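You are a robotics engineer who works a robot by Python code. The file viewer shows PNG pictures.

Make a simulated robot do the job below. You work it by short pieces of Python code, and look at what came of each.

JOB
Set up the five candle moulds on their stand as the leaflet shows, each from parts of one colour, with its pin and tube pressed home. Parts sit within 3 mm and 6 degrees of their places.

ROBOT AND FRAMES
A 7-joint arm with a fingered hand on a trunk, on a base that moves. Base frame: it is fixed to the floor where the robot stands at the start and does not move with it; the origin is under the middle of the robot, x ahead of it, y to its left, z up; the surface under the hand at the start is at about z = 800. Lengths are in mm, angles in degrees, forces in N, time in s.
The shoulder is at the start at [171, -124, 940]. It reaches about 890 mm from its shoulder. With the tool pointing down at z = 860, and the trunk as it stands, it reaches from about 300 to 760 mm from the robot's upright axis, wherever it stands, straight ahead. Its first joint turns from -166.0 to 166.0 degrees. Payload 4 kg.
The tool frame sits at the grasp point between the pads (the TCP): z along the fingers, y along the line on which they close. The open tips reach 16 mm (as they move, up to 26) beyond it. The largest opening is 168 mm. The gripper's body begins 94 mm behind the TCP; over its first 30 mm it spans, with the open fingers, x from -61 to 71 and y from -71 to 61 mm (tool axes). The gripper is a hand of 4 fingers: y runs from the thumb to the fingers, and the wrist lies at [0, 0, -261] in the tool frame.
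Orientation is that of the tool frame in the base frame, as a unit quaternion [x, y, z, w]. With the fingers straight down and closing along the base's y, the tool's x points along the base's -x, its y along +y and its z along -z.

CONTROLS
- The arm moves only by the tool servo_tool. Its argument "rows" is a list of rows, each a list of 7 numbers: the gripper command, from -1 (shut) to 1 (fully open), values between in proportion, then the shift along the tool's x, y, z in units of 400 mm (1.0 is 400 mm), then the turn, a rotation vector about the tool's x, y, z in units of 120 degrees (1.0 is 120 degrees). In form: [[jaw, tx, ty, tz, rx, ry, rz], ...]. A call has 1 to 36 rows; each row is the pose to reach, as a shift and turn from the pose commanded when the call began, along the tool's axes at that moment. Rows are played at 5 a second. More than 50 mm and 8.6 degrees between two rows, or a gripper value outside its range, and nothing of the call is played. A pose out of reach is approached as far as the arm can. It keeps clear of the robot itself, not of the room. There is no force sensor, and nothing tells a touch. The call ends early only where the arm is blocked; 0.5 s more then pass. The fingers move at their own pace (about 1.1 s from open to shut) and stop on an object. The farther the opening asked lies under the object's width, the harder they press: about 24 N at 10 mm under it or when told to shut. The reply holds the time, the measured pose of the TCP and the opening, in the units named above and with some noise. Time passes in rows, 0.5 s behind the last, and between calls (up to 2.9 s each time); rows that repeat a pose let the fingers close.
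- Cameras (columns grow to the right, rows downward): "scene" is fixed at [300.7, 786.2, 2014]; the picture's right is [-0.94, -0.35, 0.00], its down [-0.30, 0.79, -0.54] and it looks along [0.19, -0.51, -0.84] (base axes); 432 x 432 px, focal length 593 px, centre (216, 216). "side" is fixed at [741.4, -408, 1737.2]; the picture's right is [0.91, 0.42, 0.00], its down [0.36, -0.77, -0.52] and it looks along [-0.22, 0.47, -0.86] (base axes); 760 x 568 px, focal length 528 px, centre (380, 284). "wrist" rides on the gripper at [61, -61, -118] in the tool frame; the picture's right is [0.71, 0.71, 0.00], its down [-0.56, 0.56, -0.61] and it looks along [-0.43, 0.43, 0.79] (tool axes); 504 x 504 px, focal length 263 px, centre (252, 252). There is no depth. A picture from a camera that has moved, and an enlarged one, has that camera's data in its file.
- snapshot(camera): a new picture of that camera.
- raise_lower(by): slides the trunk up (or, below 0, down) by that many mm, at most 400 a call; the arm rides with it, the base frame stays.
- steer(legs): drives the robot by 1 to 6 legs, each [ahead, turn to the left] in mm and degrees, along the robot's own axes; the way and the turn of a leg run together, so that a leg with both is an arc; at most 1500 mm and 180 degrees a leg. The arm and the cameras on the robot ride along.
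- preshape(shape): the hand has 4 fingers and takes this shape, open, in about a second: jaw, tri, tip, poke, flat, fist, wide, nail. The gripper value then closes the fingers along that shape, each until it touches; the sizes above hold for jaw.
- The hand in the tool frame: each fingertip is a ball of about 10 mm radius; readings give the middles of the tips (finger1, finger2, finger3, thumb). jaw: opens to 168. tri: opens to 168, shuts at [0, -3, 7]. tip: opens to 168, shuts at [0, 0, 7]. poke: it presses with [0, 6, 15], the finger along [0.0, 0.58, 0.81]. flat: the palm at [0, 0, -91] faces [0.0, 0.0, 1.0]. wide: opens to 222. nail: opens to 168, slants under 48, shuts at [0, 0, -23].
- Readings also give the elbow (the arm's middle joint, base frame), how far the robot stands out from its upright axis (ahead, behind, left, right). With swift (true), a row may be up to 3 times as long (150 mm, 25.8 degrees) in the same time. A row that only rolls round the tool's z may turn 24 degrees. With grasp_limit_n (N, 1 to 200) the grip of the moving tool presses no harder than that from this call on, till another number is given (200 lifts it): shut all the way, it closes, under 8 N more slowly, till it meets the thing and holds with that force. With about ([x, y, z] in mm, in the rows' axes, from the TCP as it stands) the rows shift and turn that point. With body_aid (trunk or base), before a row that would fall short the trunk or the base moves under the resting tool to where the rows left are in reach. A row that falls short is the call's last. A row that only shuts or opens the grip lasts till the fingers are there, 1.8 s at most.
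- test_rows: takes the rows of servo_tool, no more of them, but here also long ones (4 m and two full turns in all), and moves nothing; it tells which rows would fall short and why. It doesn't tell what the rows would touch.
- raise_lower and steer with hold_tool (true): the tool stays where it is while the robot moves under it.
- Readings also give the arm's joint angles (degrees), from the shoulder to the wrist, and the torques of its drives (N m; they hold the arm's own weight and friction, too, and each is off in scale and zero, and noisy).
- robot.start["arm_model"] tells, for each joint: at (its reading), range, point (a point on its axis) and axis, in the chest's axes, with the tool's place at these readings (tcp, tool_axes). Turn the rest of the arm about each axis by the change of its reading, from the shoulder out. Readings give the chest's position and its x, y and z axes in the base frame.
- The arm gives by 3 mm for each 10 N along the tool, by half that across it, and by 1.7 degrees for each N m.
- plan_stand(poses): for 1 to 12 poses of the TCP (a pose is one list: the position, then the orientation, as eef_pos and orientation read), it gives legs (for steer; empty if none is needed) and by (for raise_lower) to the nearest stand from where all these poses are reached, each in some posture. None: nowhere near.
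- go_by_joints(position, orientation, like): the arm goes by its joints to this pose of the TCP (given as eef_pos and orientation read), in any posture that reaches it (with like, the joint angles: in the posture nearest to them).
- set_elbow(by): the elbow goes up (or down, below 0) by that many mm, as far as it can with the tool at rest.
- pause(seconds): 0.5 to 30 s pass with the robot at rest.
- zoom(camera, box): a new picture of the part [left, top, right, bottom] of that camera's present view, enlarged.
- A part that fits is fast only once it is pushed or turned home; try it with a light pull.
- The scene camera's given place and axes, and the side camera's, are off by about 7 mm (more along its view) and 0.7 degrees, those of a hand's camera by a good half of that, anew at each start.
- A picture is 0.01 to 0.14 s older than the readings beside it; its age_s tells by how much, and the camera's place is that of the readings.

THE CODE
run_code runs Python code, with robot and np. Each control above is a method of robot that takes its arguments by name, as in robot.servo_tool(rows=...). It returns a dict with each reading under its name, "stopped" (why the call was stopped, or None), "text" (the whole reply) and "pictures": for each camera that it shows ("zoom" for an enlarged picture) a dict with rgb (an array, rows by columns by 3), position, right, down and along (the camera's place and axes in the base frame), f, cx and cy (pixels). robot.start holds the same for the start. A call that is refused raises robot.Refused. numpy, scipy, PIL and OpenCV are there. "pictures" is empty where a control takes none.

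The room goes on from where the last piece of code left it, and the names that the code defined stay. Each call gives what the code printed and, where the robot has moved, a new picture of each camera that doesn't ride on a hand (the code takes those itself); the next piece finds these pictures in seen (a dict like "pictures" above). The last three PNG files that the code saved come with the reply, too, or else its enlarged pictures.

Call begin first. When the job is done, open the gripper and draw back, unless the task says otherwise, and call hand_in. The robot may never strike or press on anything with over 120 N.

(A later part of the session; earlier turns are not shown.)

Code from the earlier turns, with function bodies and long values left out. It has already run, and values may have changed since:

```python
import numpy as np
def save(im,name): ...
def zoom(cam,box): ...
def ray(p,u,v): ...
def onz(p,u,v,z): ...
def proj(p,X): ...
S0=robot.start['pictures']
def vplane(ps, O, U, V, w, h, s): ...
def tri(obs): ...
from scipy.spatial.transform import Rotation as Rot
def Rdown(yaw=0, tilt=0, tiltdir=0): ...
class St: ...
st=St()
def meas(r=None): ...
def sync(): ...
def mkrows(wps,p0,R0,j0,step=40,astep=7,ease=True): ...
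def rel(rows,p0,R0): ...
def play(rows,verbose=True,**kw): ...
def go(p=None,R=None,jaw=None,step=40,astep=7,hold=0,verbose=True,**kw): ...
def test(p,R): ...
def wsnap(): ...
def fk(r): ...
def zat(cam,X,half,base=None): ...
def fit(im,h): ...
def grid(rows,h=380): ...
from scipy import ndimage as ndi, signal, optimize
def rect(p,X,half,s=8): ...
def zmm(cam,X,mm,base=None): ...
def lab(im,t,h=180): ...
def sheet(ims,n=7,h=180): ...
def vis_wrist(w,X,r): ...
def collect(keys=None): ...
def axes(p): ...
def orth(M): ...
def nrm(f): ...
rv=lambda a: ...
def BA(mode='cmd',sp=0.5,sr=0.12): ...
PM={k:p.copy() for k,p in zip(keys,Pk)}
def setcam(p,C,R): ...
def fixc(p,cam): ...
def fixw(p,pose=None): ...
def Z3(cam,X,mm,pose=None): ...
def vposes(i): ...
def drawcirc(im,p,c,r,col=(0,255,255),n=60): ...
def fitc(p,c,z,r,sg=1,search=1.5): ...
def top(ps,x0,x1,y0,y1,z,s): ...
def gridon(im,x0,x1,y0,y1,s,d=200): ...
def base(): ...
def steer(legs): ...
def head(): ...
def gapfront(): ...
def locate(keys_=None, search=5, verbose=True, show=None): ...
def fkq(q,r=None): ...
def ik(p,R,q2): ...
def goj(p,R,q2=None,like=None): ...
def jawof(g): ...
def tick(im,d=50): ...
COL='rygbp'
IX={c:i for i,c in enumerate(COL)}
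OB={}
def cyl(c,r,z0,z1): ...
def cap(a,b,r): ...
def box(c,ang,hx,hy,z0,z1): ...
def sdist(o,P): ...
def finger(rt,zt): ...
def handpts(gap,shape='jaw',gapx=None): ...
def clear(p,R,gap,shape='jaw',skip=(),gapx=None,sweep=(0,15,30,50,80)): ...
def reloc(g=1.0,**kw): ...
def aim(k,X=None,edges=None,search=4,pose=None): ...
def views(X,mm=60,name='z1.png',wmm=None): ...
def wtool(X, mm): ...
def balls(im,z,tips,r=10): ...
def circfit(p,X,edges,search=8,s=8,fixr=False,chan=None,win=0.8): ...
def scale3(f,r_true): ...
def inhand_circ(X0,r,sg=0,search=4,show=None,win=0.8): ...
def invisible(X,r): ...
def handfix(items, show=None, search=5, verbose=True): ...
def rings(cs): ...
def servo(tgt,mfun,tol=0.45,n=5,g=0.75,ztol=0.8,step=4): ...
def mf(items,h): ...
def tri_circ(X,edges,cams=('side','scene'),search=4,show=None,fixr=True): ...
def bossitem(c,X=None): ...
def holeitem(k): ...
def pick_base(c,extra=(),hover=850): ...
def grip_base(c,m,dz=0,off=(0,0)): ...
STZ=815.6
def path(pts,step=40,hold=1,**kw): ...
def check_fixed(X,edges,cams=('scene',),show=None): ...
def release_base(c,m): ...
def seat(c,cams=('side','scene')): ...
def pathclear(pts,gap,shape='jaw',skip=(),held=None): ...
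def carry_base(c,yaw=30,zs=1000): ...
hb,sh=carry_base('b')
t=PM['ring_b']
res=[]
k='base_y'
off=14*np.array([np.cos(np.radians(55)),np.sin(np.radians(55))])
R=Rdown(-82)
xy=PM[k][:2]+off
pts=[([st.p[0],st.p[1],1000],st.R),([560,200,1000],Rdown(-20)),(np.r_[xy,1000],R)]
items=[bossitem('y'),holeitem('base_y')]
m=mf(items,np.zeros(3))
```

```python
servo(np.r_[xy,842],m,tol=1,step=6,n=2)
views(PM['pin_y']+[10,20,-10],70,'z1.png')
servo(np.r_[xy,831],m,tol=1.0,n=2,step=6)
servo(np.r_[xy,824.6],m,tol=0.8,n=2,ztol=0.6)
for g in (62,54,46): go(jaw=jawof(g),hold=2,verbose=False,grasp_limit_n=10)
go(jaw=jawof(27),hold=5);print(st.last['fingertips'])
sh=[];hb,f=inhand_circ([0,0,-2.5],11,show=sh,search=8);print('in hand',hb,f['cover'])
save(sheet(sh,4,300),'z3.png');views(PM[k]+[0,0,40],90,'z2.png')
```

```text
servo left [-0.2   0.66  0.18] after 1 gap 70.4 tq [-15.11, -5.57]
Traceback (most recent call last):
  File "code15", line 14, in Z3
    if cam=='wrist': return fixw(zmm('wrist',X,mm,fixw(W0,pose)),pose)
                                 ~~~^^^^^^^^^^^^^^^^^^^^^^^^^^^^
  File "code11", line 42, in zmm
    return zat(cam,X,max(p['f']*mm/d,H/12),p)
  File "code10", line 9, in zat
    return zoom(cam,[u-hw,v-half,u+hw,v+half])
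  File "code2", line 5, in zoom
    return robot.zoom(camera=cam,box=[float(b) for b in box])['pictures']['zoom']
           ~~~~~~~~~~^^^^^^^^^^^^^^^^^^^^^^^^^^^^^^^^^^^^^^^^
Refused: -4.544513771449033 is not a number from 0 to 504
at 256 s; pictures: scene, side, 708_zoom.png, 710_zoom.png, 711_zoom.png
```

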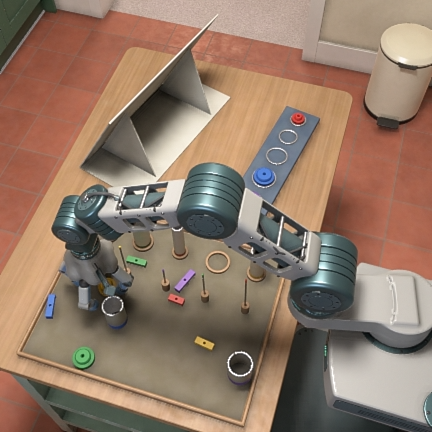

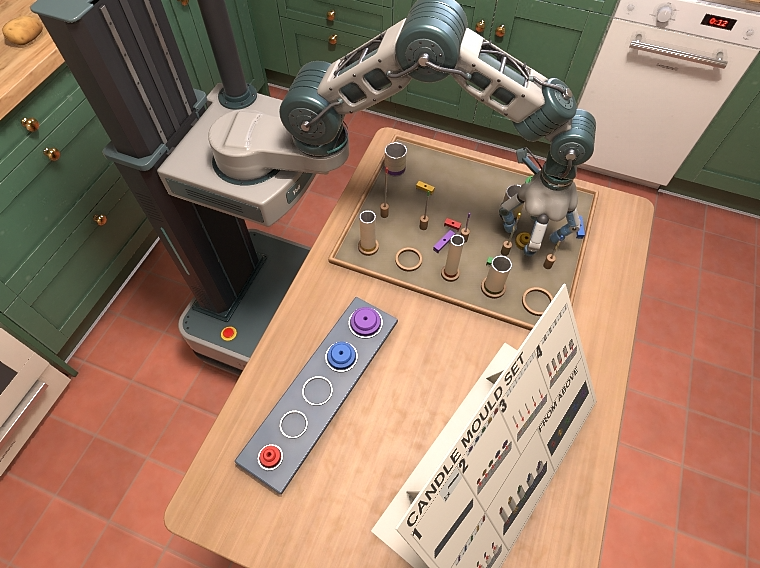

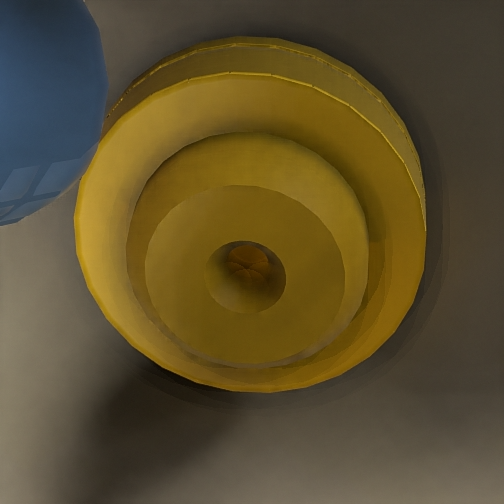

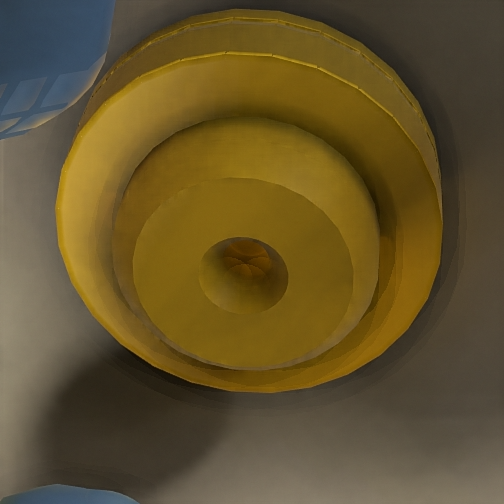

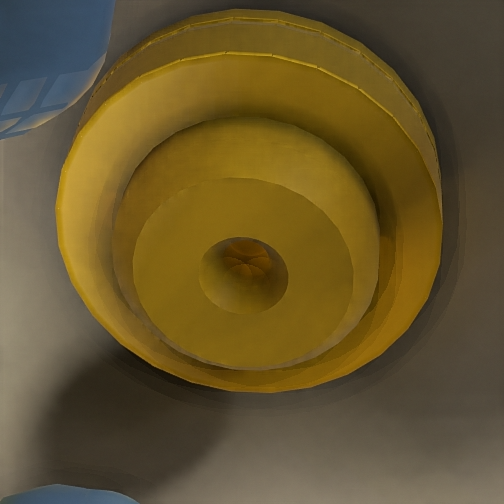

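```python
def zat(cam,X,half,base=None):
    p=base or (S0[cam] if cam!='wrist' else robot.snapshot(camera='wrist')['pictures']['wrist'])
    u,v=proj(p,X);H,W=p['rgb'].shape[:2]
    half=min(abs(half),H/2-0.01);hw=half*W/H
    u=np.clip(u,hw+0.001,W-hw-0.001);v=np.clip(v,half+0.001,H-half-0.001)
    return zoom(cam,[u-hw,v-half,u+hw,v+half])
views(PM['pin_y']+[10,20,-10],70,'z1.png')
servo(np.r_[xy,831],m,tol=1.0,n=2,step=6)
servo(np.r_[xy,824.6],m,tol=0.8,n=2,ztol=0.6)
for g in (62,54,46): go(jaw=jawof(g),hold=2,verbose=False,grasp_limit_n=10)
go(jaw=jawof(27),hold=5);print(st.last['fingertips'])
sh=[];hb,f=inhand_circ([0,0,-2.5],11,show=sh,search=8);print('in hand',hb,f['cover'])
save(sheet(sh,4,300),'z3.png');views(PM[k]+[0,0,40],90,'z2.png')
```

```text
servo left [-0.31 -0.73 -0.52] after 1 gap 70.4 tq [-15.2, -5.44]
servo left [0.02 0.31 0.32] after 1 gap 70.4 tq [-15.47, -5.26]
at [748.3 338.  824.6] err [-1.78  1.22 -0.54] rot [0.06 0.25 0.35] gap 44.5 q [-12.9, 7.1, 44.5, 82.8, -0.2, 52.9, 1.3]
[[22.8, -0.2, 3.5], [0.1, 23.6, 3.3], [-29.3, 0.6, 5.5], [0.4, -31.0, 5.0]]
in hand [-3.15 -5.19 -4.3 ] 0.48333333333333334
at 264 s; pictures: scene, side, z1.png, z3.png, z2.png
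```

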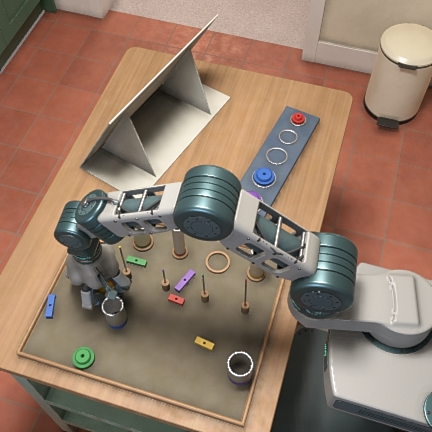

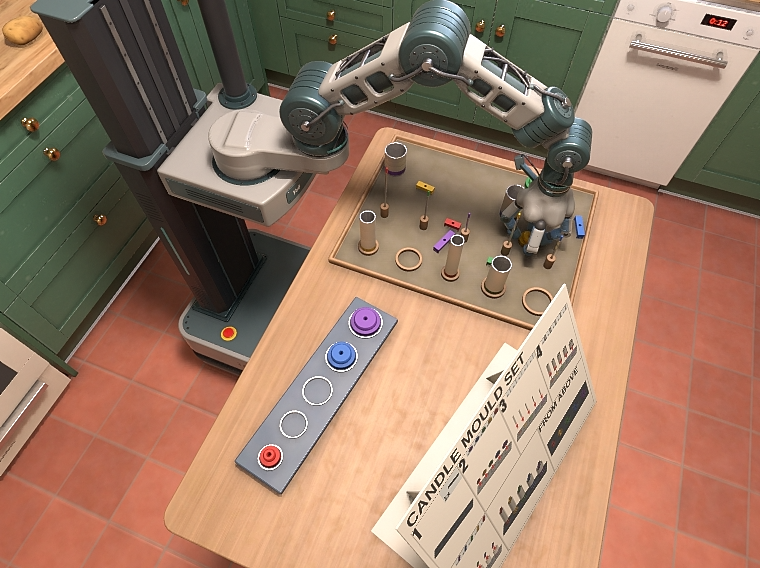

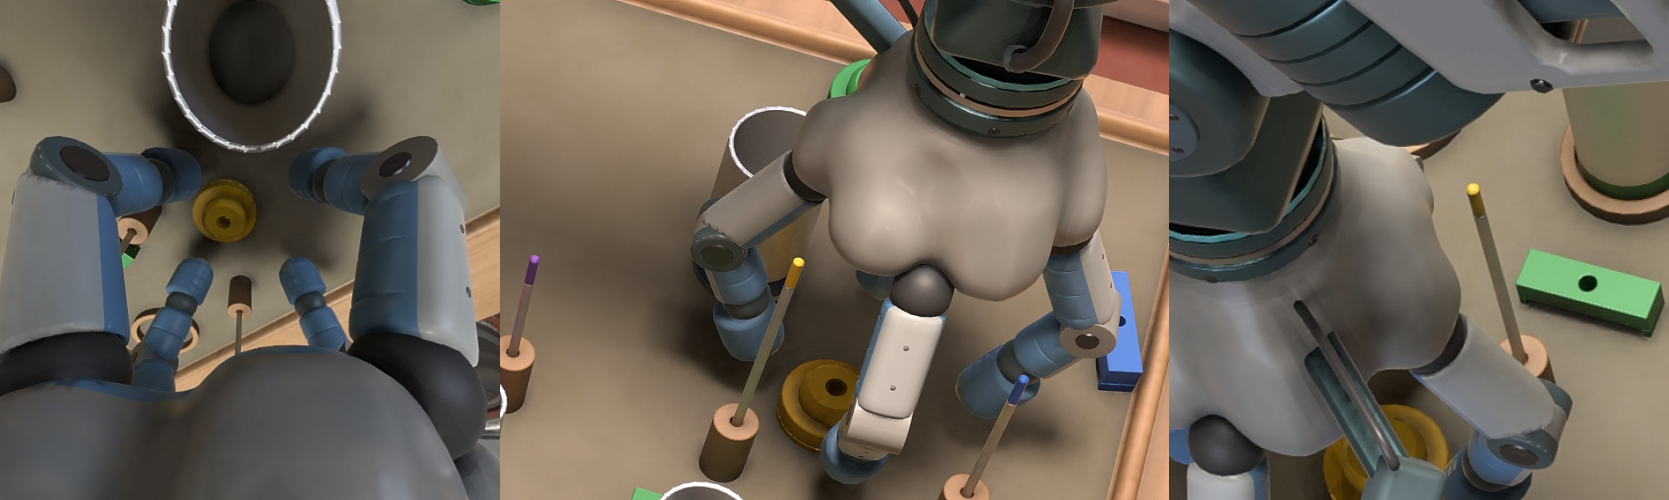

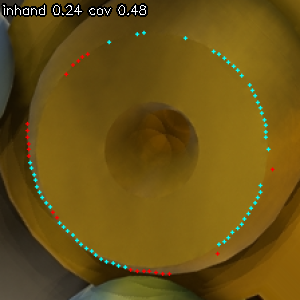

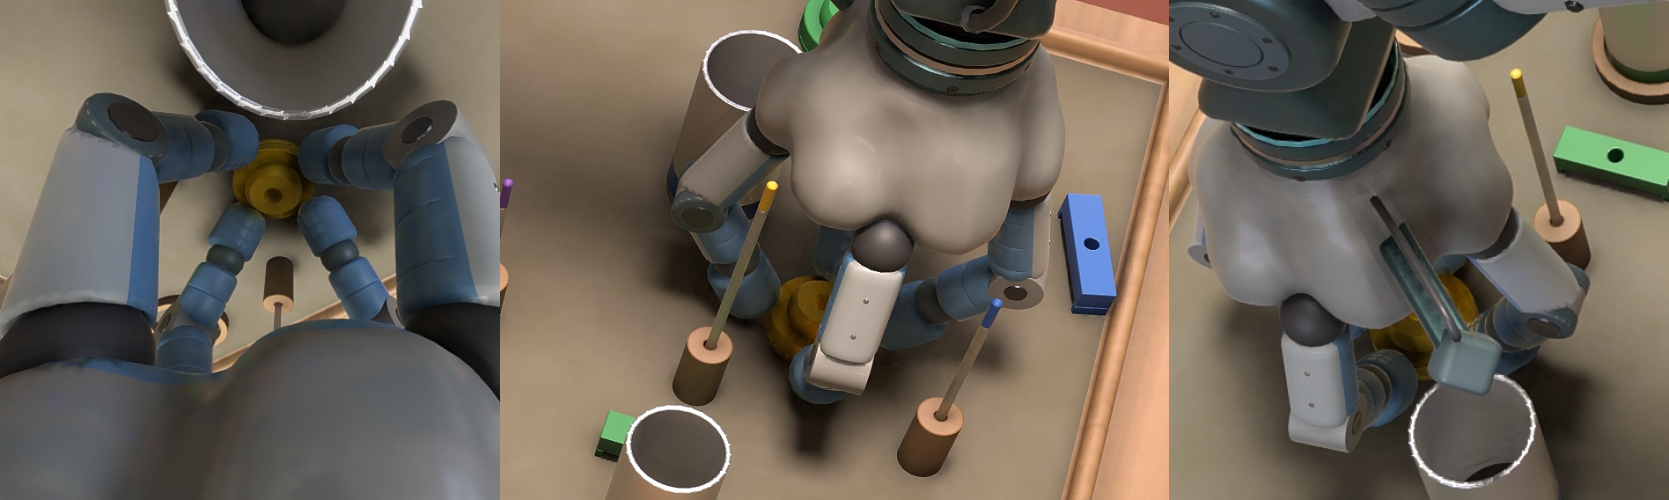

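```python
go(jaw=jawof(54),hold=3)
sh=[];hb,f=inhand_circ([-3,-4,-2.5],11,show=sh,search=5);print('in hand',hb,f['cover'])
d=st.R@hb;d[2]=0;print(d)
go(st.p+d*0.5,hold=1)
print(clear(st.p,st.R,54,skip=[k]))
go(jaw=jawof(27),hold=6);print(st.last['fingertips'])
hb,f=inhand_circ([0,0,-2.5],11,show=sh,search=6);print('in hand',hb,f['cover'])
go(st.p+[0,0,12],step=4,hold=1)
hb,f=inhand_circ([0,0,-2.5],11,show=sh,search=6);print('in hand',hb,f['cover'])
save(sheet(sh,4,300),'z3.png');views(PM[k]+[5,5,20],60,'z2.png')
```

```text
at [748.4 338.1 824.4] err [-1.68  1.32 -0.74] rot [0.06 0.25 0.35] gap 54.0 q [-12.9, 7.1, 44.6, 82.8, -0.2, 52.8, 1.3]
in hand [-5.43 -5.64 -2.18] 0.8
[-4.83 -6.16  0.  ]
at [746.8 335.4 825.2] err [-0.87  1.7   0.06] rot [0.15 0.17 0.35] gap 54.0 q [-12.7, 7.3, 44.0, 83.8, -0.2, 52.3, 1.0]
(1.9, 'pin_y', 'palm')
at [746.8 335.7 824.7] err [-0.87  2.   -0.44] rot [0.06 0.25 0.35] gap 34.8 q [-12.8, 7.2, 44.1, 83.7, -0.1, 52.4, 1.0]
[[26.1, 0.0, 6.0], [-0.5, 27.3, 6.1], [-28.8, -0.4, 7.2], [0.1, -25.5, 7.0]]
in hand [-4.18  3.93 -0.61] 0.2833333333333333
at [746.9 334.7 835.9] err [-0.77  1.   -1.24] rot [0.06 0.25 0.35] gap 34.8 q [-12.7, 7.2, 42.7, 83.5, -0.2, 54.0, 1.1]
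in hand [-1.89  0.32 -2.84] 0.6
at 269 s; pictures: scene, side, z3.png, z2.png
```

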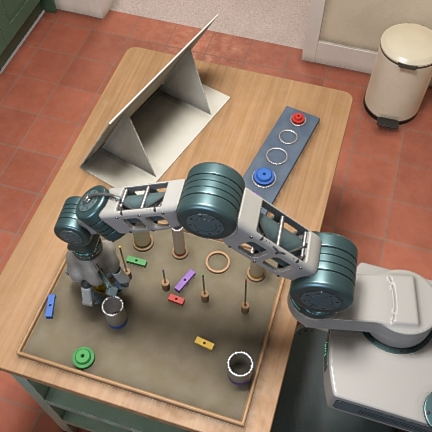

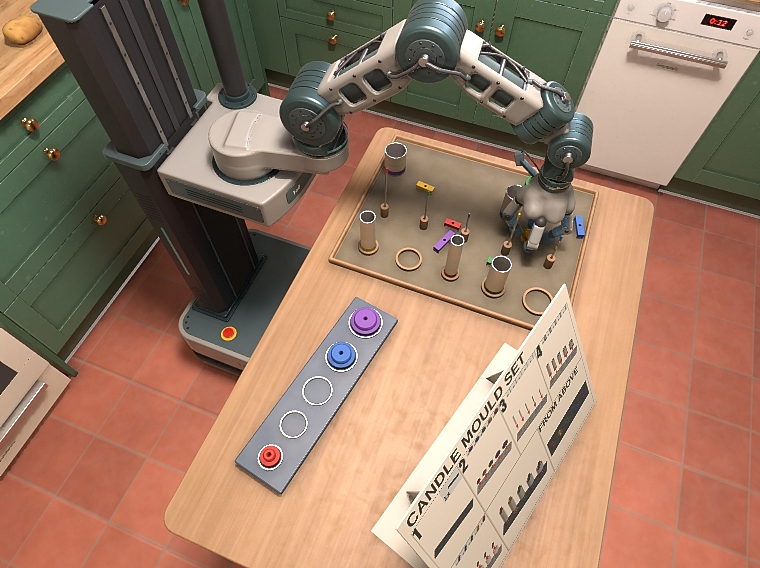

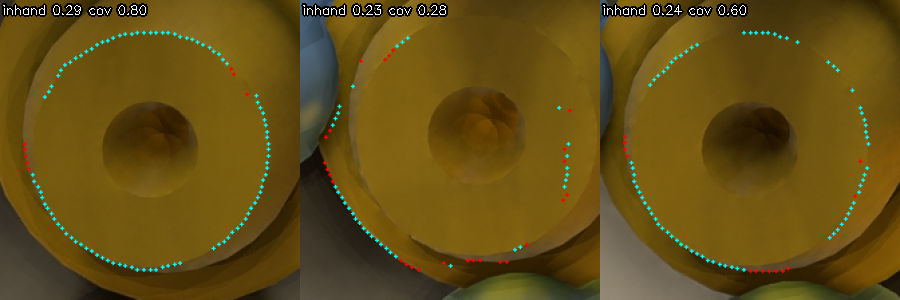

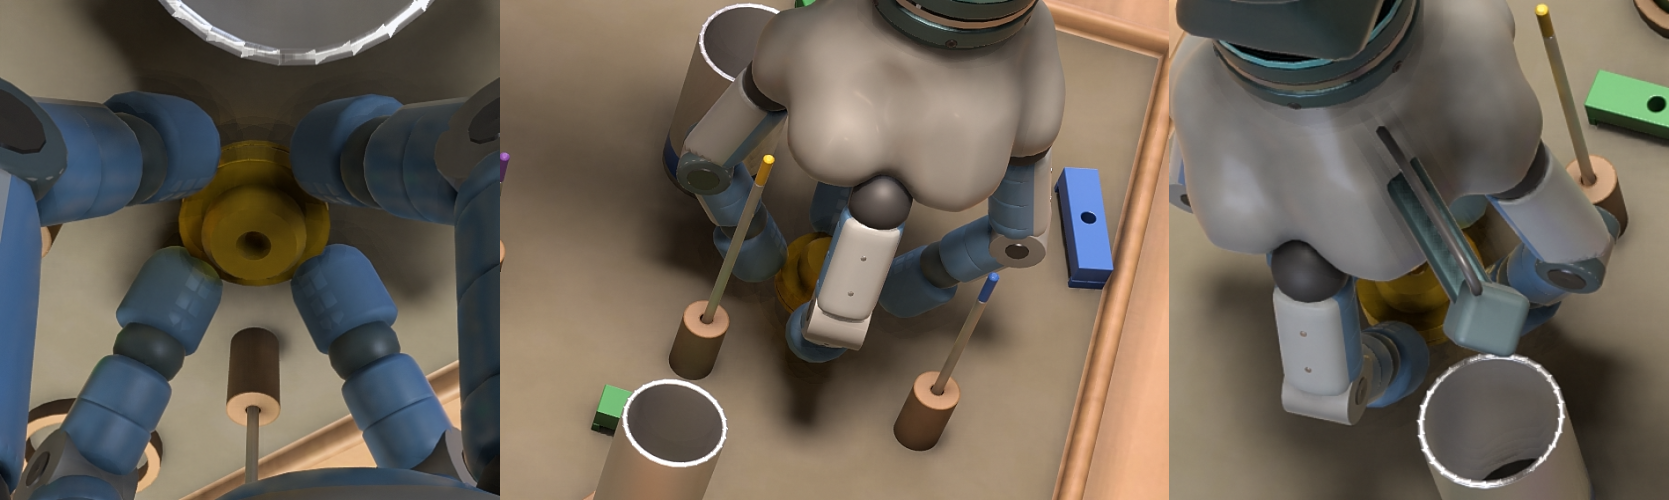

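```python
del OB['base_y']
go(st.p+[5,7,25],step=8)
hb,sh=carry_base('y')
def inhand_base(c,hb0,show=None):
    z=wtool(hb0,8+3*IX[c]+10);f=circfit(z,np.array(hb0,float),[(4.4,1)],search=5,fixr=True)
    X,f2=inhand_circ(f['X'],8+3*IX[c],search=0.7,show=show)
    print('hole',f['X'],'%.2f'%f['cover'],'boss',X,'%.2f'%f2['cover'])
    return X if f2['cover']>0.55 else f['X']
hb=inhand_base('y',[0,0,-2.8],sh)
items=rings('g')+[holeitem('base_r'),bossitem('r')]
m=mf(items,hb);t=PM['ring_y']
servo(np.r_[t[:2],STZ+20+9],m,tol=0.8,step=6)
servo(np.r_[t[:2],STZ+20+5.5],m)
check_fixed(st.true[0]+st.true[1]@hb,[(4.4,1)],show=sh);handfix(items,sh);inhand_base('y',hb,sh)
save(sheet(sh,4,300),'z1.png');views(t+[0,0,10],45,'z2.png')
```

```text
at [751.8 342.1 860.4] err [-0.87  1.4  -1.74] rot [0.06 0.25 0.35] gap 34.5 q [-12.9, 6.7, 41.5, 80.2, -0.2, 58.5, 1.7]
(27.8, 'pin_y', 'palm', array([753., 341., 872.]))
at [ 492.4 -228.7  857.4] err [-0.03  0.96 -0.6 ] rot [0.13 0.39 0.27] gap 33.8 q [56.1, -1.7, 30.0, 100.7, 0.4, 49.6, -171.1]
in hand [-1.57  0.37 -2.38]
hole [-1.35  0.22 -2.8 ] 0.76 boss [-1.5   0.32 -2.47] 0.76
servo left [-0.52 -0.04  0.17] after 2 gap 34.1 tq [-13.37, -5.35]
servo left [-0.15  0.38 -0.61] after 4 gap 34.1 tq [-13.53, -5.06]
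  scene sees [-0.16 -0.48] cov 0.85
handfix ['ring_g', 'base_r', 'boss_r'] true-cmd [ 1.93  0.1  -0.84] true-meas [ 1.62  0.02 -0.43 -0.01 -0.01 -0.05] res [ -0.2  -0.1  -0.5   0.6   0.6   0.3 -14.5  -5.2]
hole [-1.41  0.43 -2.47] 0.78 boss [-1.24  0.22 -2.77] 0.78
at 288 s; pictures: scene, side, z1.png, z2.png
```

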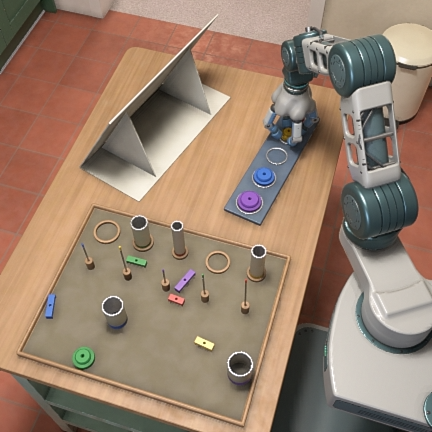

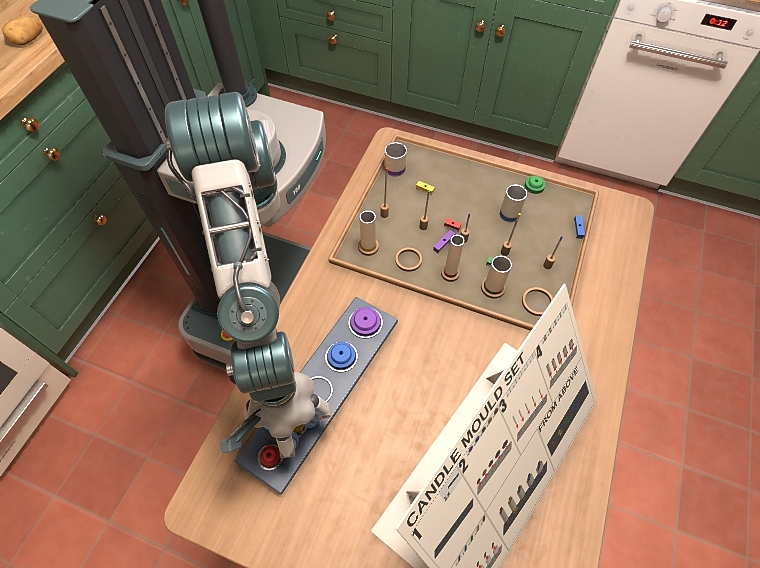

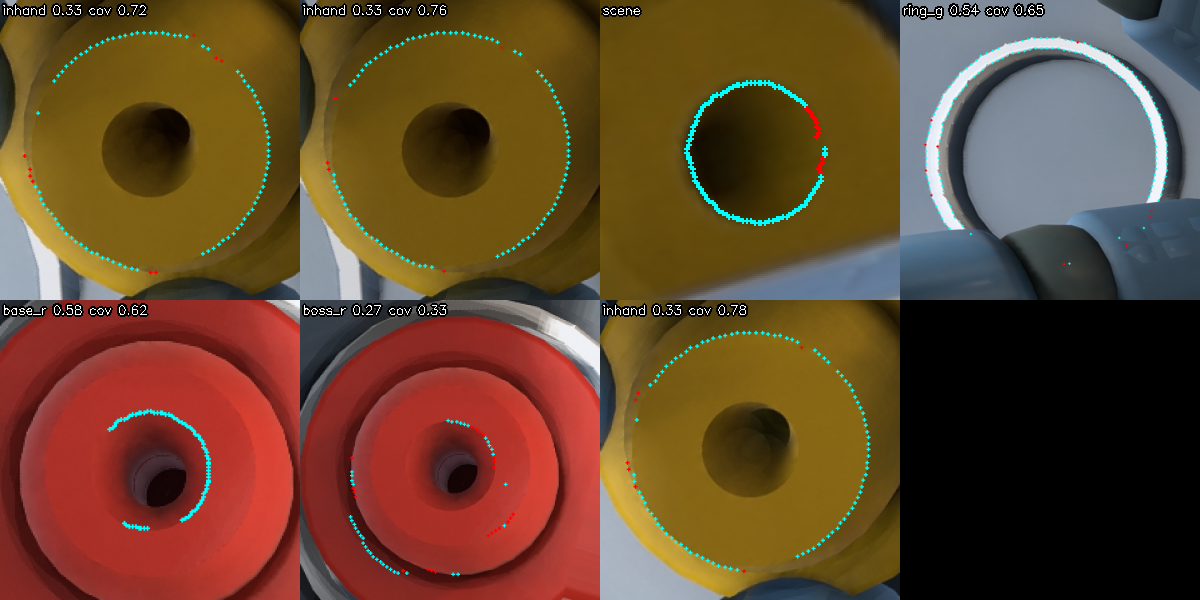

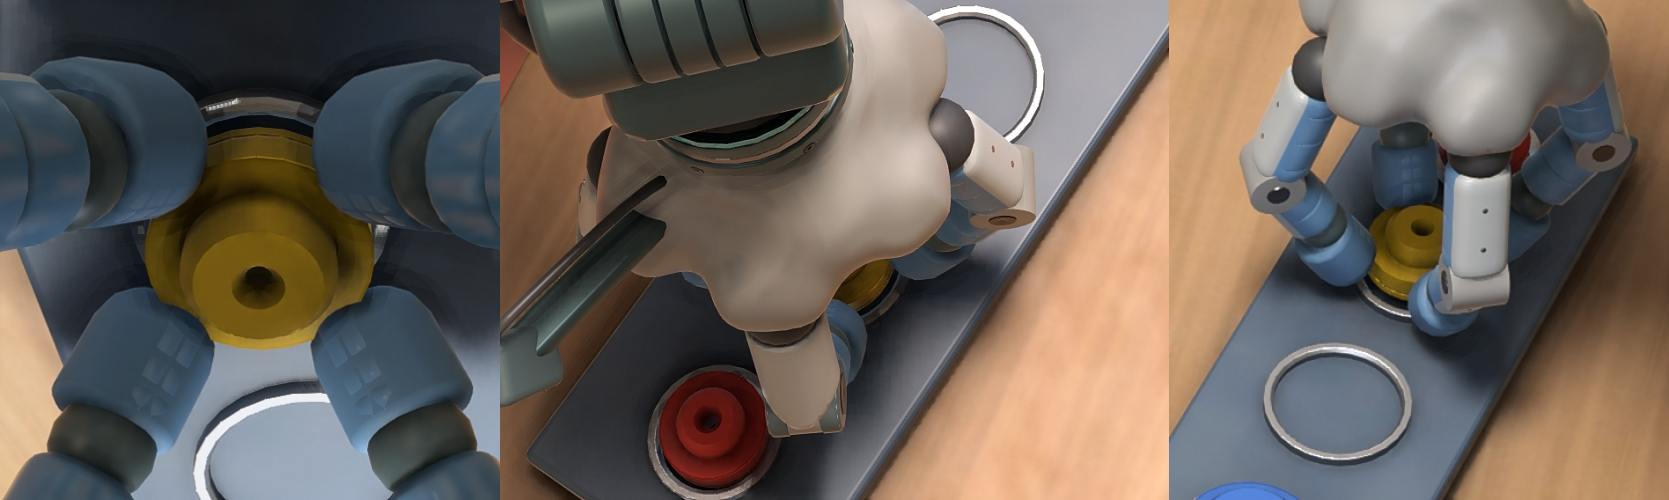

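```python
m=mf(rings('g')+[holeitem('base_r')],hb)
release_base('y',m)
k='base_g';R=Rdown(-78)
pts=[([st.p[0],st.p[1],1000],st.R),([560,200,1010],Rdown(-20)),(np.r_[PM[k][:2],1000],R)]
print(pathclear(pts,60));path(pts)
def shape(s):
    r=robot.preshape(shape=s);st.last=r;st.jaw=1;st.shape=s
shape('tip');go(jaw=jawof(58),hold=5);print(st.last['fingertips'])
print(clear(np.r_[PM[k][:2],824.6],R,58,'tip',skip=[k]))
print(test(np.r_[PM[k][:2],824],R))
for c in 'yb': PM['base_'+c]=seat(c)
m=pick_base('g',[holeitem('base_g')],hover=870)
views(PM[k]+[0,-50,30],120,'z2.png')
```

```text
servo left [0.08 0.07 0.52] after 1 gap 34.6 tq [-13.66, -5.04]
at [ 489.1 -228.8  895.1] err [-0.01  1.67 -1.87] rot [0.13 0.39 0.27] gap 52.3 q [56.4, -1.8, 25.4, 99.4, 0.5, 55.4, -171.4]
(59.3, 'sb_r', 'th', array([ 489., -230.,  906.]))
at [709.  497.  998.3] err [-3.01  3.09 -1.7 ] rot [0.36 0.44 0.25] gap 52.4 q [-25.2, 4.1, 36.2, 61.0, -2.7, 83.2, 15.3]
at [708.9 496.7 998.4] err [-3.11  2.79 -1.6 ] rot [0.2  0.43 0.18] gap 56.5 q [-25.1, 4.2, 36.1, 61.1, -3.2, 83.0, 15.6]
[[124.0, 0.2, -12.2], [0.3, 37.9, 7.0], [-124.3, -1.0, -13.5], [0.1, -38.1, 7.7]]
(9.9, 'rim', 'f2')
every row is in reach
fingertips at the last pose, as now bent (base frame): [[684.0, 618.0, 837.0], [747.0, 504.0, 817.0], [737.0, 374.0, 837.0], [673.0, 487.0, 817.0]]
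seat y [ 492.18 -229.39  835.81] off [-0.26  0.27] [0.0, 0.0] [np.float64(0.79), np.float64(1.0)]
seat b [508.85 -80.06 835.97] off [0.04 0.48] [0.0, 0.0] [np.float64(0.8), np.float64(0.92)]
at [708.6 495.4 869.1] err [-3.41  1.49 -0.9 ] rot [0.2  0.43 0.34] gap 56.5 q [-25.2, 4.1, 42.8, 76.2, -0.8, 61.2, 13.3]
handfix ['boss_g', 'base_g'] true-cmd [-3.92  3.07 -1.01] true-meas [-0.52  1.59 -0.11  0.01  0.01  0.  ] res [ 0.2 -0.  -0.3 -0.3 -0.1]
at 307 s; pictures: scene, side, z1.png, z3.png, z2.png
```

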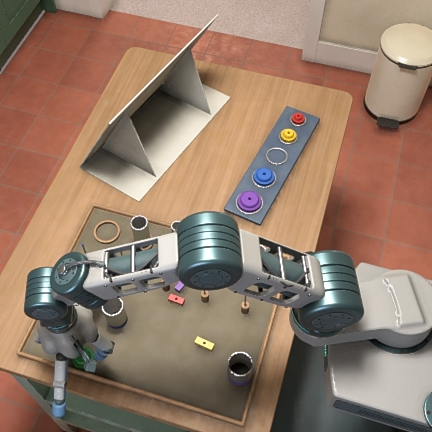

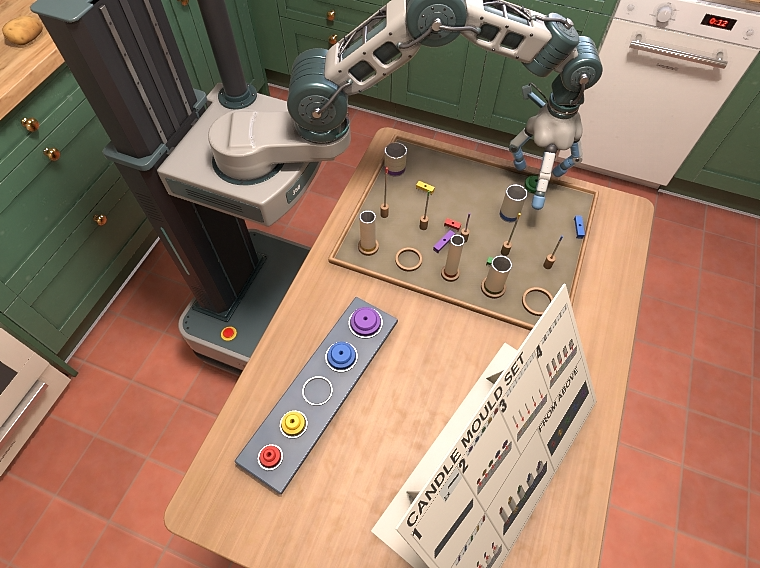

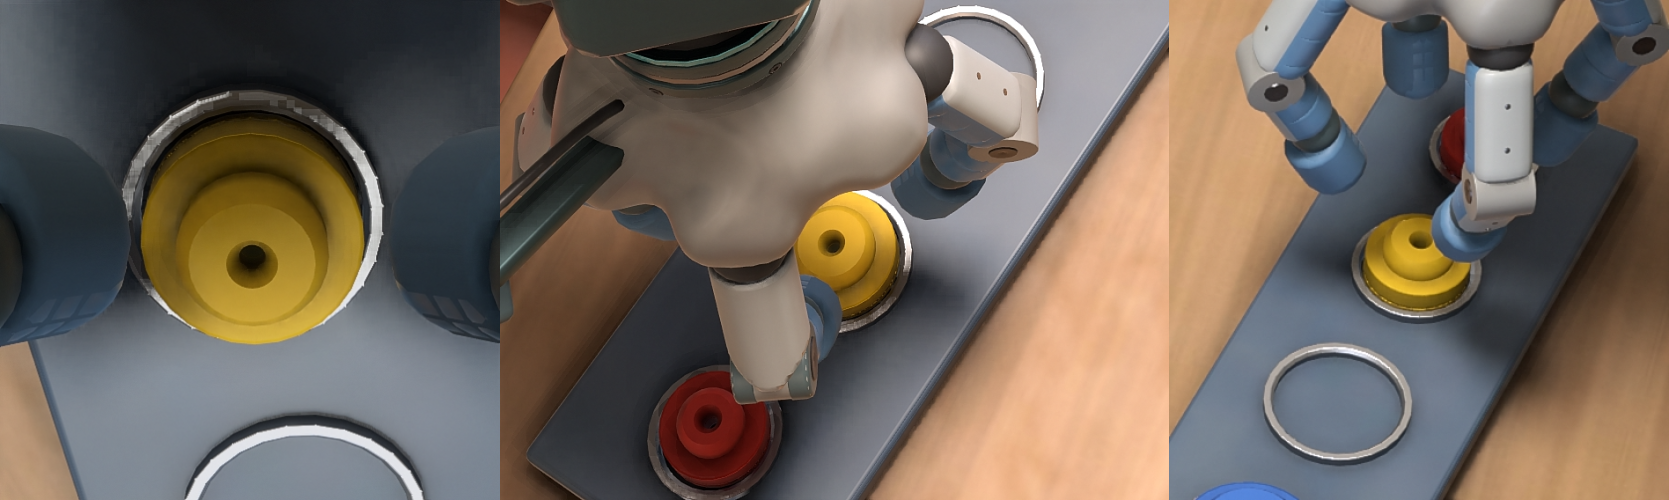

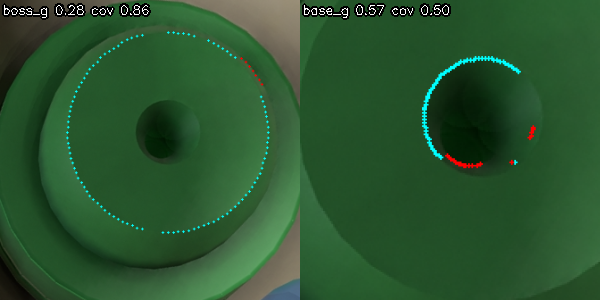

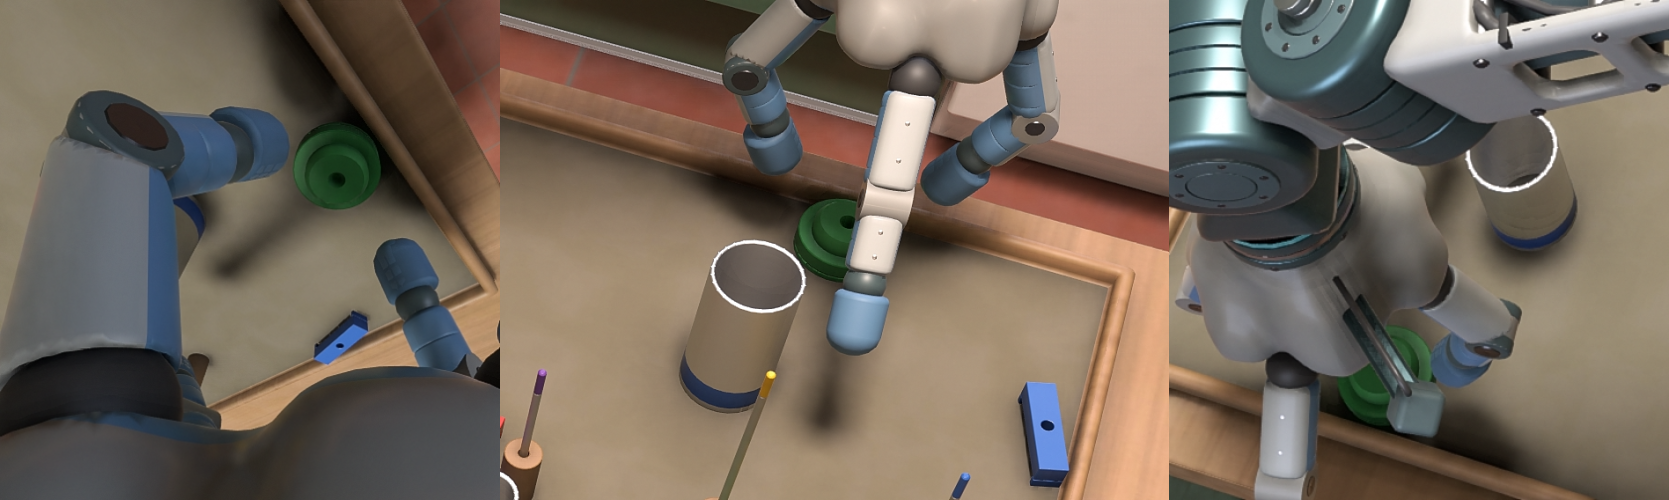

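```python
st.p=st.p+[-3.7,2.6,-1.0];st.R=rv([0.13,0.28,0.36])@st.R
LOG=[]
_play=play
def play(rows,verbose=True,**kw):
    ok=_play(rows,verbose,**kw)
    if ok: LOG.append((st.p.copy(),st.R.copy())+meas())
    else: LOG.clear()
    return ok
def refit(apply=True,n=200):
    Lg=LOG[-n:];c0=np.mean([l[0] for l in Lg],0)
    def res(x):
        Q=rv(x[3:]);o=[]
        for p,R,pm,Rm in Lg: o+=list((c0+Q@(p-c0)+x[:3]-pm)/1.0)+list(np.degrees(Rot.from_matrix(Q@R@Rm.T).as_rotvec())/0.2)
        return np.array(o)
    x=optimize.least_squares(res,np.zeros(6),loss='soft_l1').x;print('refit',len(Lg),x)
    if apply:
        Q=rv(x[3:]);st.p=c0+Q@(st.p-c0)+x[:3];st.R=Q@st.R
        LOG[:]=[(c0+Q@(p-c0)+x[:3],Q@R,pm,Rm) for p,R,pm,Rm in LOG]
go(np.r_[PM[k][:2],855],Rdown(-78),step=10,hold=1)
servo(np.r_[PM[k][:2],840],m,tol=0.8,n=3,step=8)
servo(np.r_[PM[k][:2],830],m,tol=0.8,n=2,step=8)
servo(np.r_[PM[k][:2],824.3],m,tol=0.5,n=3,ztol=0.6)
go(jaw=jawof(47-14),hold=6,grasp_limit_n=10);print(st.last['fingertips'])
sh=[];hb=inhand_base('g',[0,0,-2.5],sh)
go(st.p+[0,-3,12],step=4,hold=1)
hb=inhand_base('g',hb,sh)
save(sheet(sh,4,300),'z3.png');views(PM[k]+[0,0,10],60,'z2.png')
```

```text
at [713.5 491.7 854.6] err [ 1.49 -2.21 -0.4 ] rot [-0.06 -0.25 -0.3 ] gap 56.5 q [-25.1, 4.0, 44.4, 76.5, 0.3, 59.0, 12.9]
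servo left [0.36 1.13 0.18] after 2 gap 56.5 tq [-15.79, -5.48]
servo left [-0.16 -0.67  0.04] after 1 gap 56.5 tq [-15.96, -5.67]
servo left [0.13 0.27 0.27] after 2 gap 56.5 tq [-16.43, -5.06]
at [713.5 491.8 823.1] err [ 2.26 -1.53 -0.67] rot [-0.06 -0.25 -0.3 ] gap 44.0 q [-25.0, 3.9, 47.4, 77.7, 0.2, 54.7, 12.9]
[[96.8, 0.7, 5.3], [-0.1, 28.8, 6.2], [-101.7, -0.2, 1.8], [-0.3, -30.0, 6.0]]
hole [-0.21  0.07 -2.5 ] 0.62 boss [-0.02 -0.21 -2.98] 0.76
at [714.7 489.2 835.9] err [ 3.46 -1.13  0.13] rot [-0.06 -0.25 -0.3 ] gap 44.0 q [-24.8, 3.9, 46.1, 77.4, 0.3, 56.3, 12.6]
hole [ 0.01 -0.18 -2.98] 0.61 boss [-0.03 -0.2  -2.93] 0.78
at 317 s; pictures: scene, side, z3.png, z2.png
```

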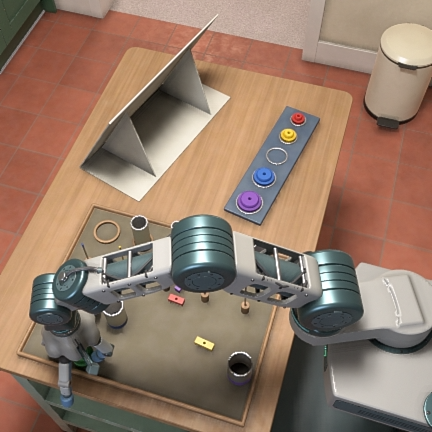

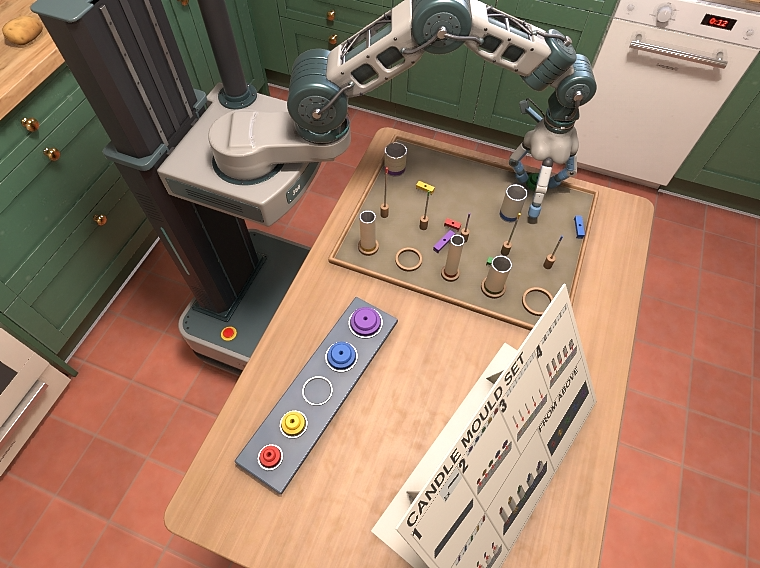

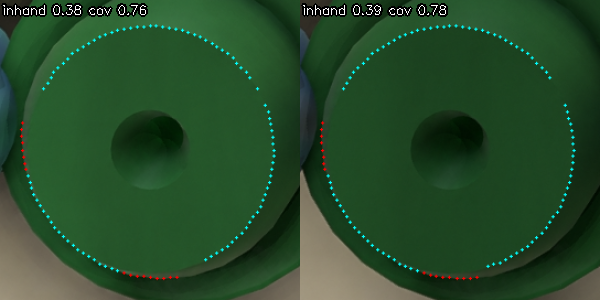

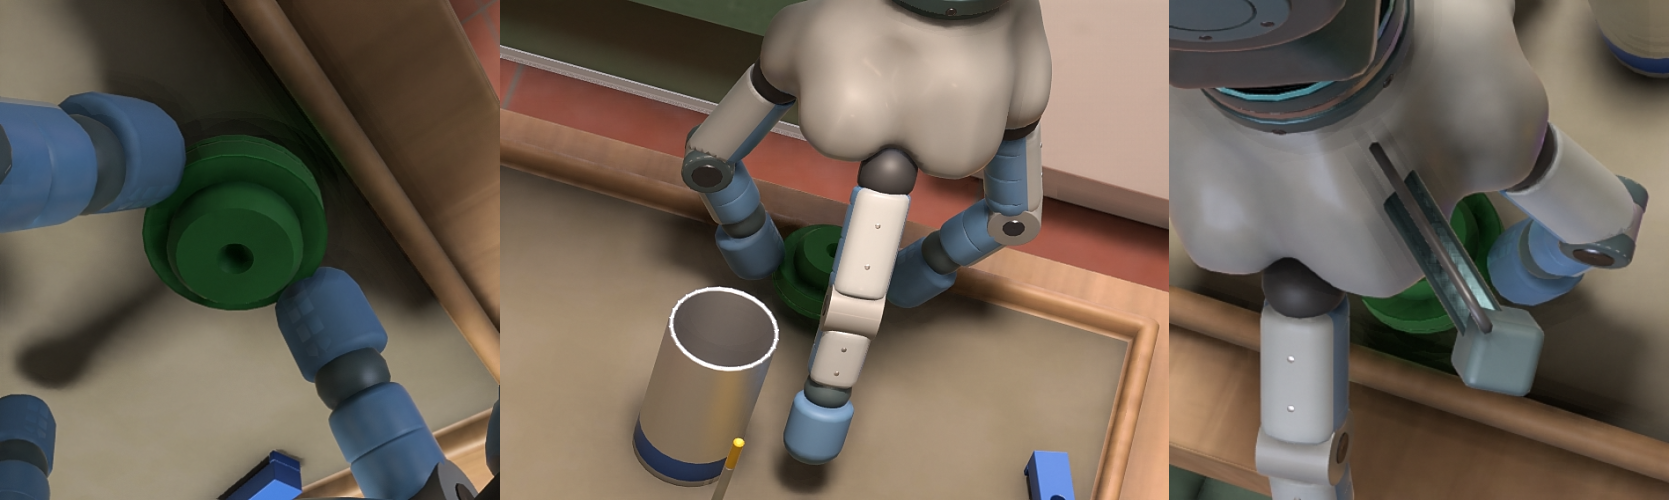

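```python
print(st.last['fingertips'])
del OB['base_g'];OB['sb_y']=[cyl(PM['base_y'],20.5,815,826),cyl(PM['base_y'],13,815,836)]
_hp=handpts
def handpts(gap,shape='jaw',gapx=None):
    if shape=='droop':
        a=_hp(gap,'tip');b=_hp(gap,'jaw',170)
        return np.vstack([a[0],b[0]]),np.r_[a[1],b[1]],a[2]+b[2]
    return _hp(gap,shape,gapx)
c='g';t=PM['ring_g'];zs=1000;yaw=25
pts=[([st.p[0],st.p[1],zs],st.R,20),([560,220,zs],Rdown(0),35),(np.r_[t[:2],zs-40],Rdown(yaw),35),(np.r_[t[:2],858],Rdown(yaw),25)]
pc=pathclear(pts,44,'droop',skip=['ring_g']);print(pc,clear(np.r_[t[:2],835],Rdown(yaw),60,'droop',skip=['ring_g']))
assert pc[0]>4
assert path(pts)
print(st.last['fingertips'])
sh=[];hb=inhand_base('g',hb,sh)
items=[holeitem('base_y'),holeitem('base_b'),bossitem('b'),bossitem('y')]
handfix(items,sh)
save(sheet(sh,4,300),'z1.png');views(t+[0,0,10],60,'z2.png')
```

```text
[[96.8, 0.7, 5.3], [-0.1, 28.8, 6.2], [-96.5, -0.8, 5.1], [-0.3, -30.0, 6.0]]
(13.8, 'tube_b', 'f3', array([711., 490., 845.])) (10.3, 'ring_b', 'f2')
at [ 497.5 -158.   859.7] err [-2.74  0.12  1.7 ] rot [ 0.14 -0.09 -0.29] gap 42.5 q [51.3, -2.2, 21.1, 115.0, -0.1, 43.9, -160.0]
[[96.8, 0.7, 5.3], [0.1, 28.4, 5.3], [-96.5, -0.8, 5.1], [-0.3, -30.0, 6.0]]
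hole [-0.19 -1.13 -2.93] 0.72 boss [-0.17 -1.19 -2.85] 0.82
handfix ['base_y', 'base_b', 'boss_b', 'boss_y'] true-cmd [-1.99 -0.26  0.14] true-meas [ 0.75 -0.38 -1.56 -0.01 -0.    0.02] res [-0.1 -0.   0.4  0.2 -0.2 -0.1 -0.2  0.1 -0.2 -0.   0.1  0.3]
at 327 s; pictures: scene, side, z1.png, z2.png
```

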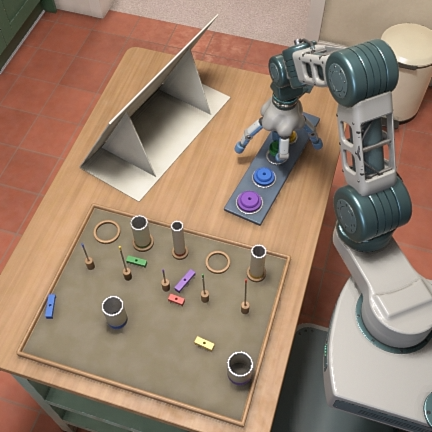

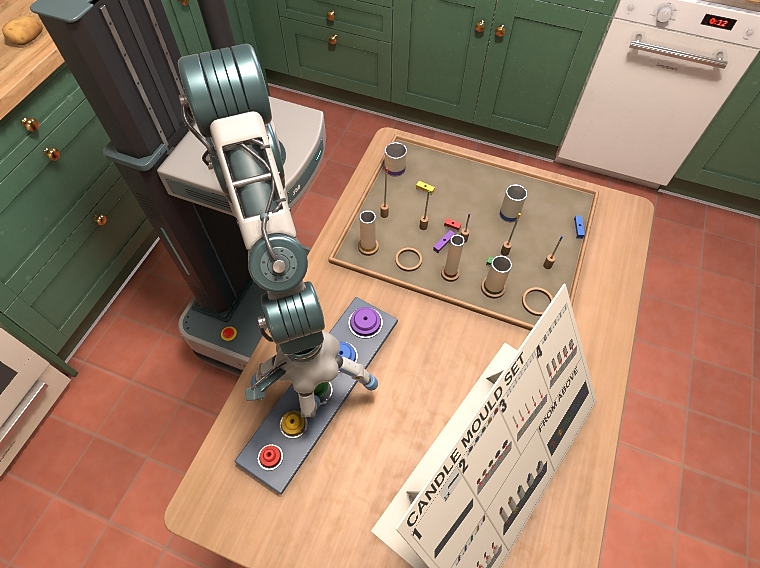

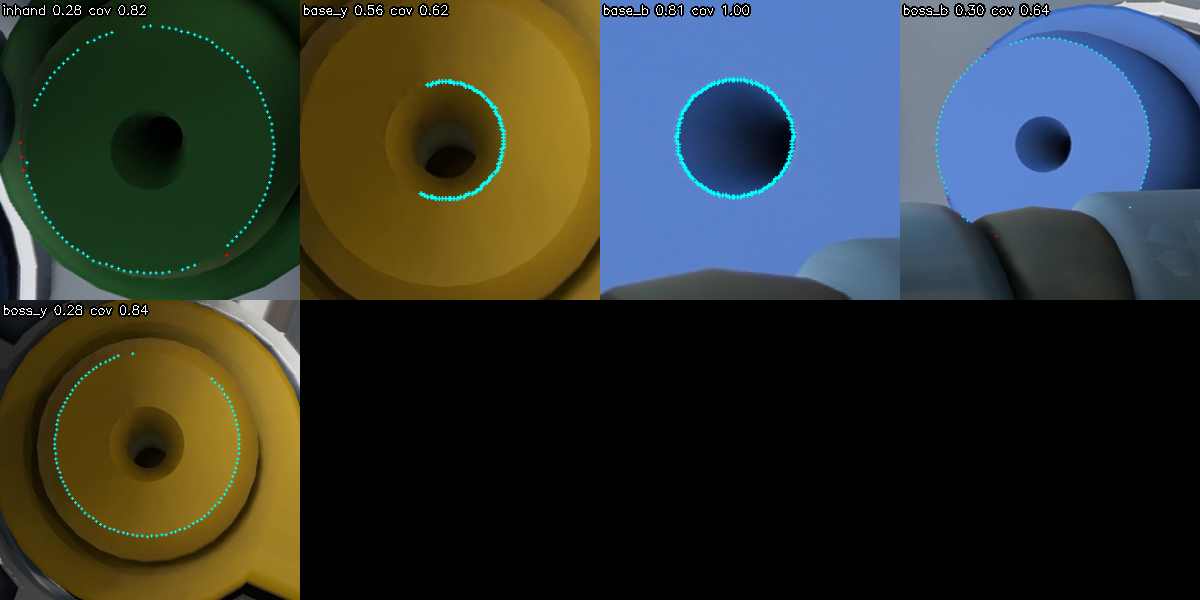

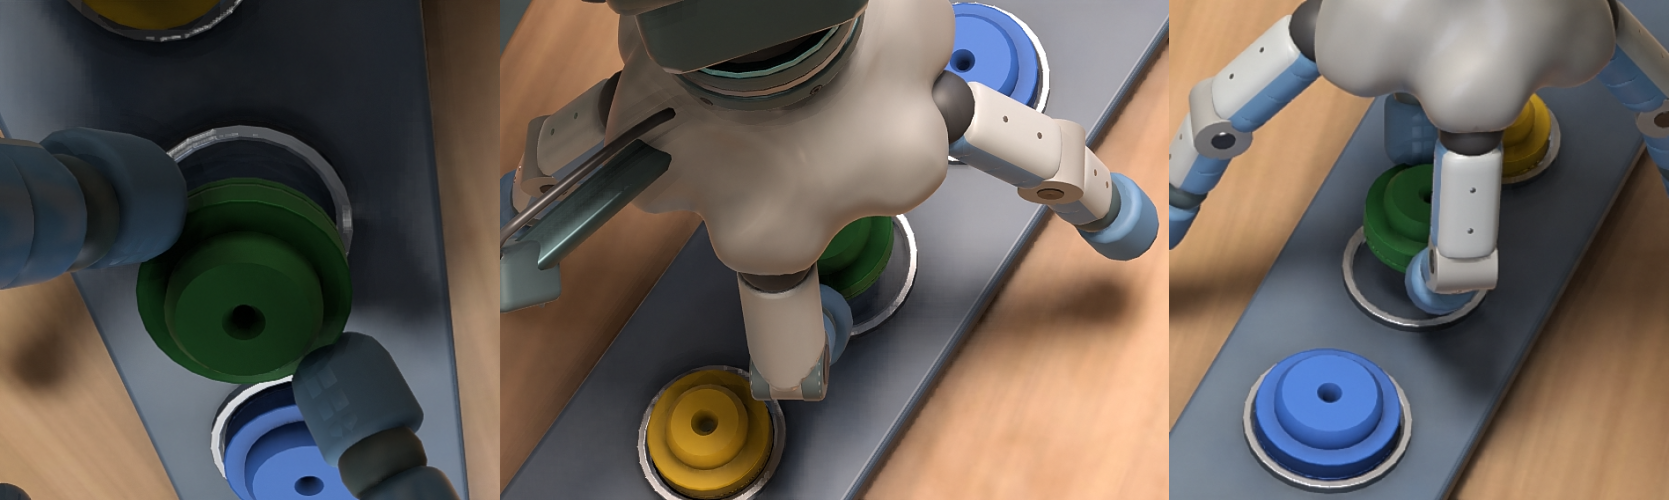

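```python
def servo(tgt,mfun,tol=0.45,n=5,g=0.7,ztol=0.8,step=4):
    cur=mfun()
    for it in range(n):
        e=tgt-cur
        if np.hypot(*e[:2])<tol and abs(e[2])<ztol: break
        d=np.where(np.abs(e)>3,e-np.sign(e)*3*(1-g),e*g)
        if abs(e[2])>1.5: d[2]=e[2]-0.3*np.sign(e[2])
        go(st.p+d,step=step,hold=1,verbose=False)
        cur=mfun()
    print('servo left',tgt-cur,'after',it,'gap',st.last['finger_gap'],'tq',st.last['joint torques'][2:4]);return tgt-cur
m=mf(items,hb)
servo(np.r_[t[:2],STZ+20+9],m,tol=0.8,step=6)
hb=inhand_base('g',hb);m=mf(items,hb)
servo(np.r_[t[:2],STZ+20+5.5],m)
release_base('g',m)
go([st.p[0],st.p[1],1020]);shape('jaw');go([540,274,1030],Rdown(0),jaw=jawof(30),hold=1)
refit()
for c in COL: PM['base_'+c]=seat(c,) 
save(Z3('side',[500,-150,830],190)['rgb'],'z2.png')
```

```text
servo left [ 0.39  0.29 -0.15] after 3 gap 42.5 tq [-11.63, -4.64]
hole [-0.25 -1.11 -2.85] 0.70 boss [-0.17 -1.18 -2.84] 0.78
servo left [-0.32 -0.14 -0.58] after 2 gap 42.5 tq [-11.59, -4.99]
servo left [ 0.3  -0.64  0.04] after 1 gap 42.5 tq [-11.73, -4.35]
at [ 501.1 -156.9  896.3] err [ 2.98 -1.43  1.04] rot [ 0.02 -0.11 -0.29] gap 61.6 q [51.2, -2.5, 16.4, 113.2, -0.1, 50.3, -159.6]
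at [ 498.6 -156.2 1021.5] err [ 0.48 -0.73  1.5 ] rot [ 0.02 -0.11 -0.29] gap 61.6 q [51.3, -2.6, 6.6, 99.1, -0.3, 74.2, -159.4]
at [ 541.5  275.4 1029.3] err [ 1.5  1.4 -0.7] rot [ 0.11 -0.11 -0.23] gap 31.3 q [-3.2, -2.5, -17.4, 122.3, -0.4, 75.0, -79.9]
refit 22 [ 1.06 -1.06  0.17 -0.04 -0.15 -0.22]
seat r [ 485.41 -294.73  835.77] off [0.15 0.62] [0.0, 0.0] [np.float64(0.92), np.float64(0.99)]
seat y [ 492.17 -229.39  835.82] off [-0.26  0.27] [0.0, 0.0] [np.float64(0.81), np.float64(1.0)]
seat g [ 501.63 -157.78  838.5 ] off [1.39 0.35] [1.1, 1.1] [np.float64(0.85), np.float64(0.03)]
seat b [508.55 -81.03 837.87] off [-0.26 -0.49] [0.8, 0.8] [np.float64(0.8), np.float64(0.12)]
seat p [517.86   3.32 836.09] off [-0.07  0.08] [0.0, 0.0] [np.float64(0.78), np.float64(0.91)]
at 341 s; pictures: scene, side, z1.png, z2.png
```

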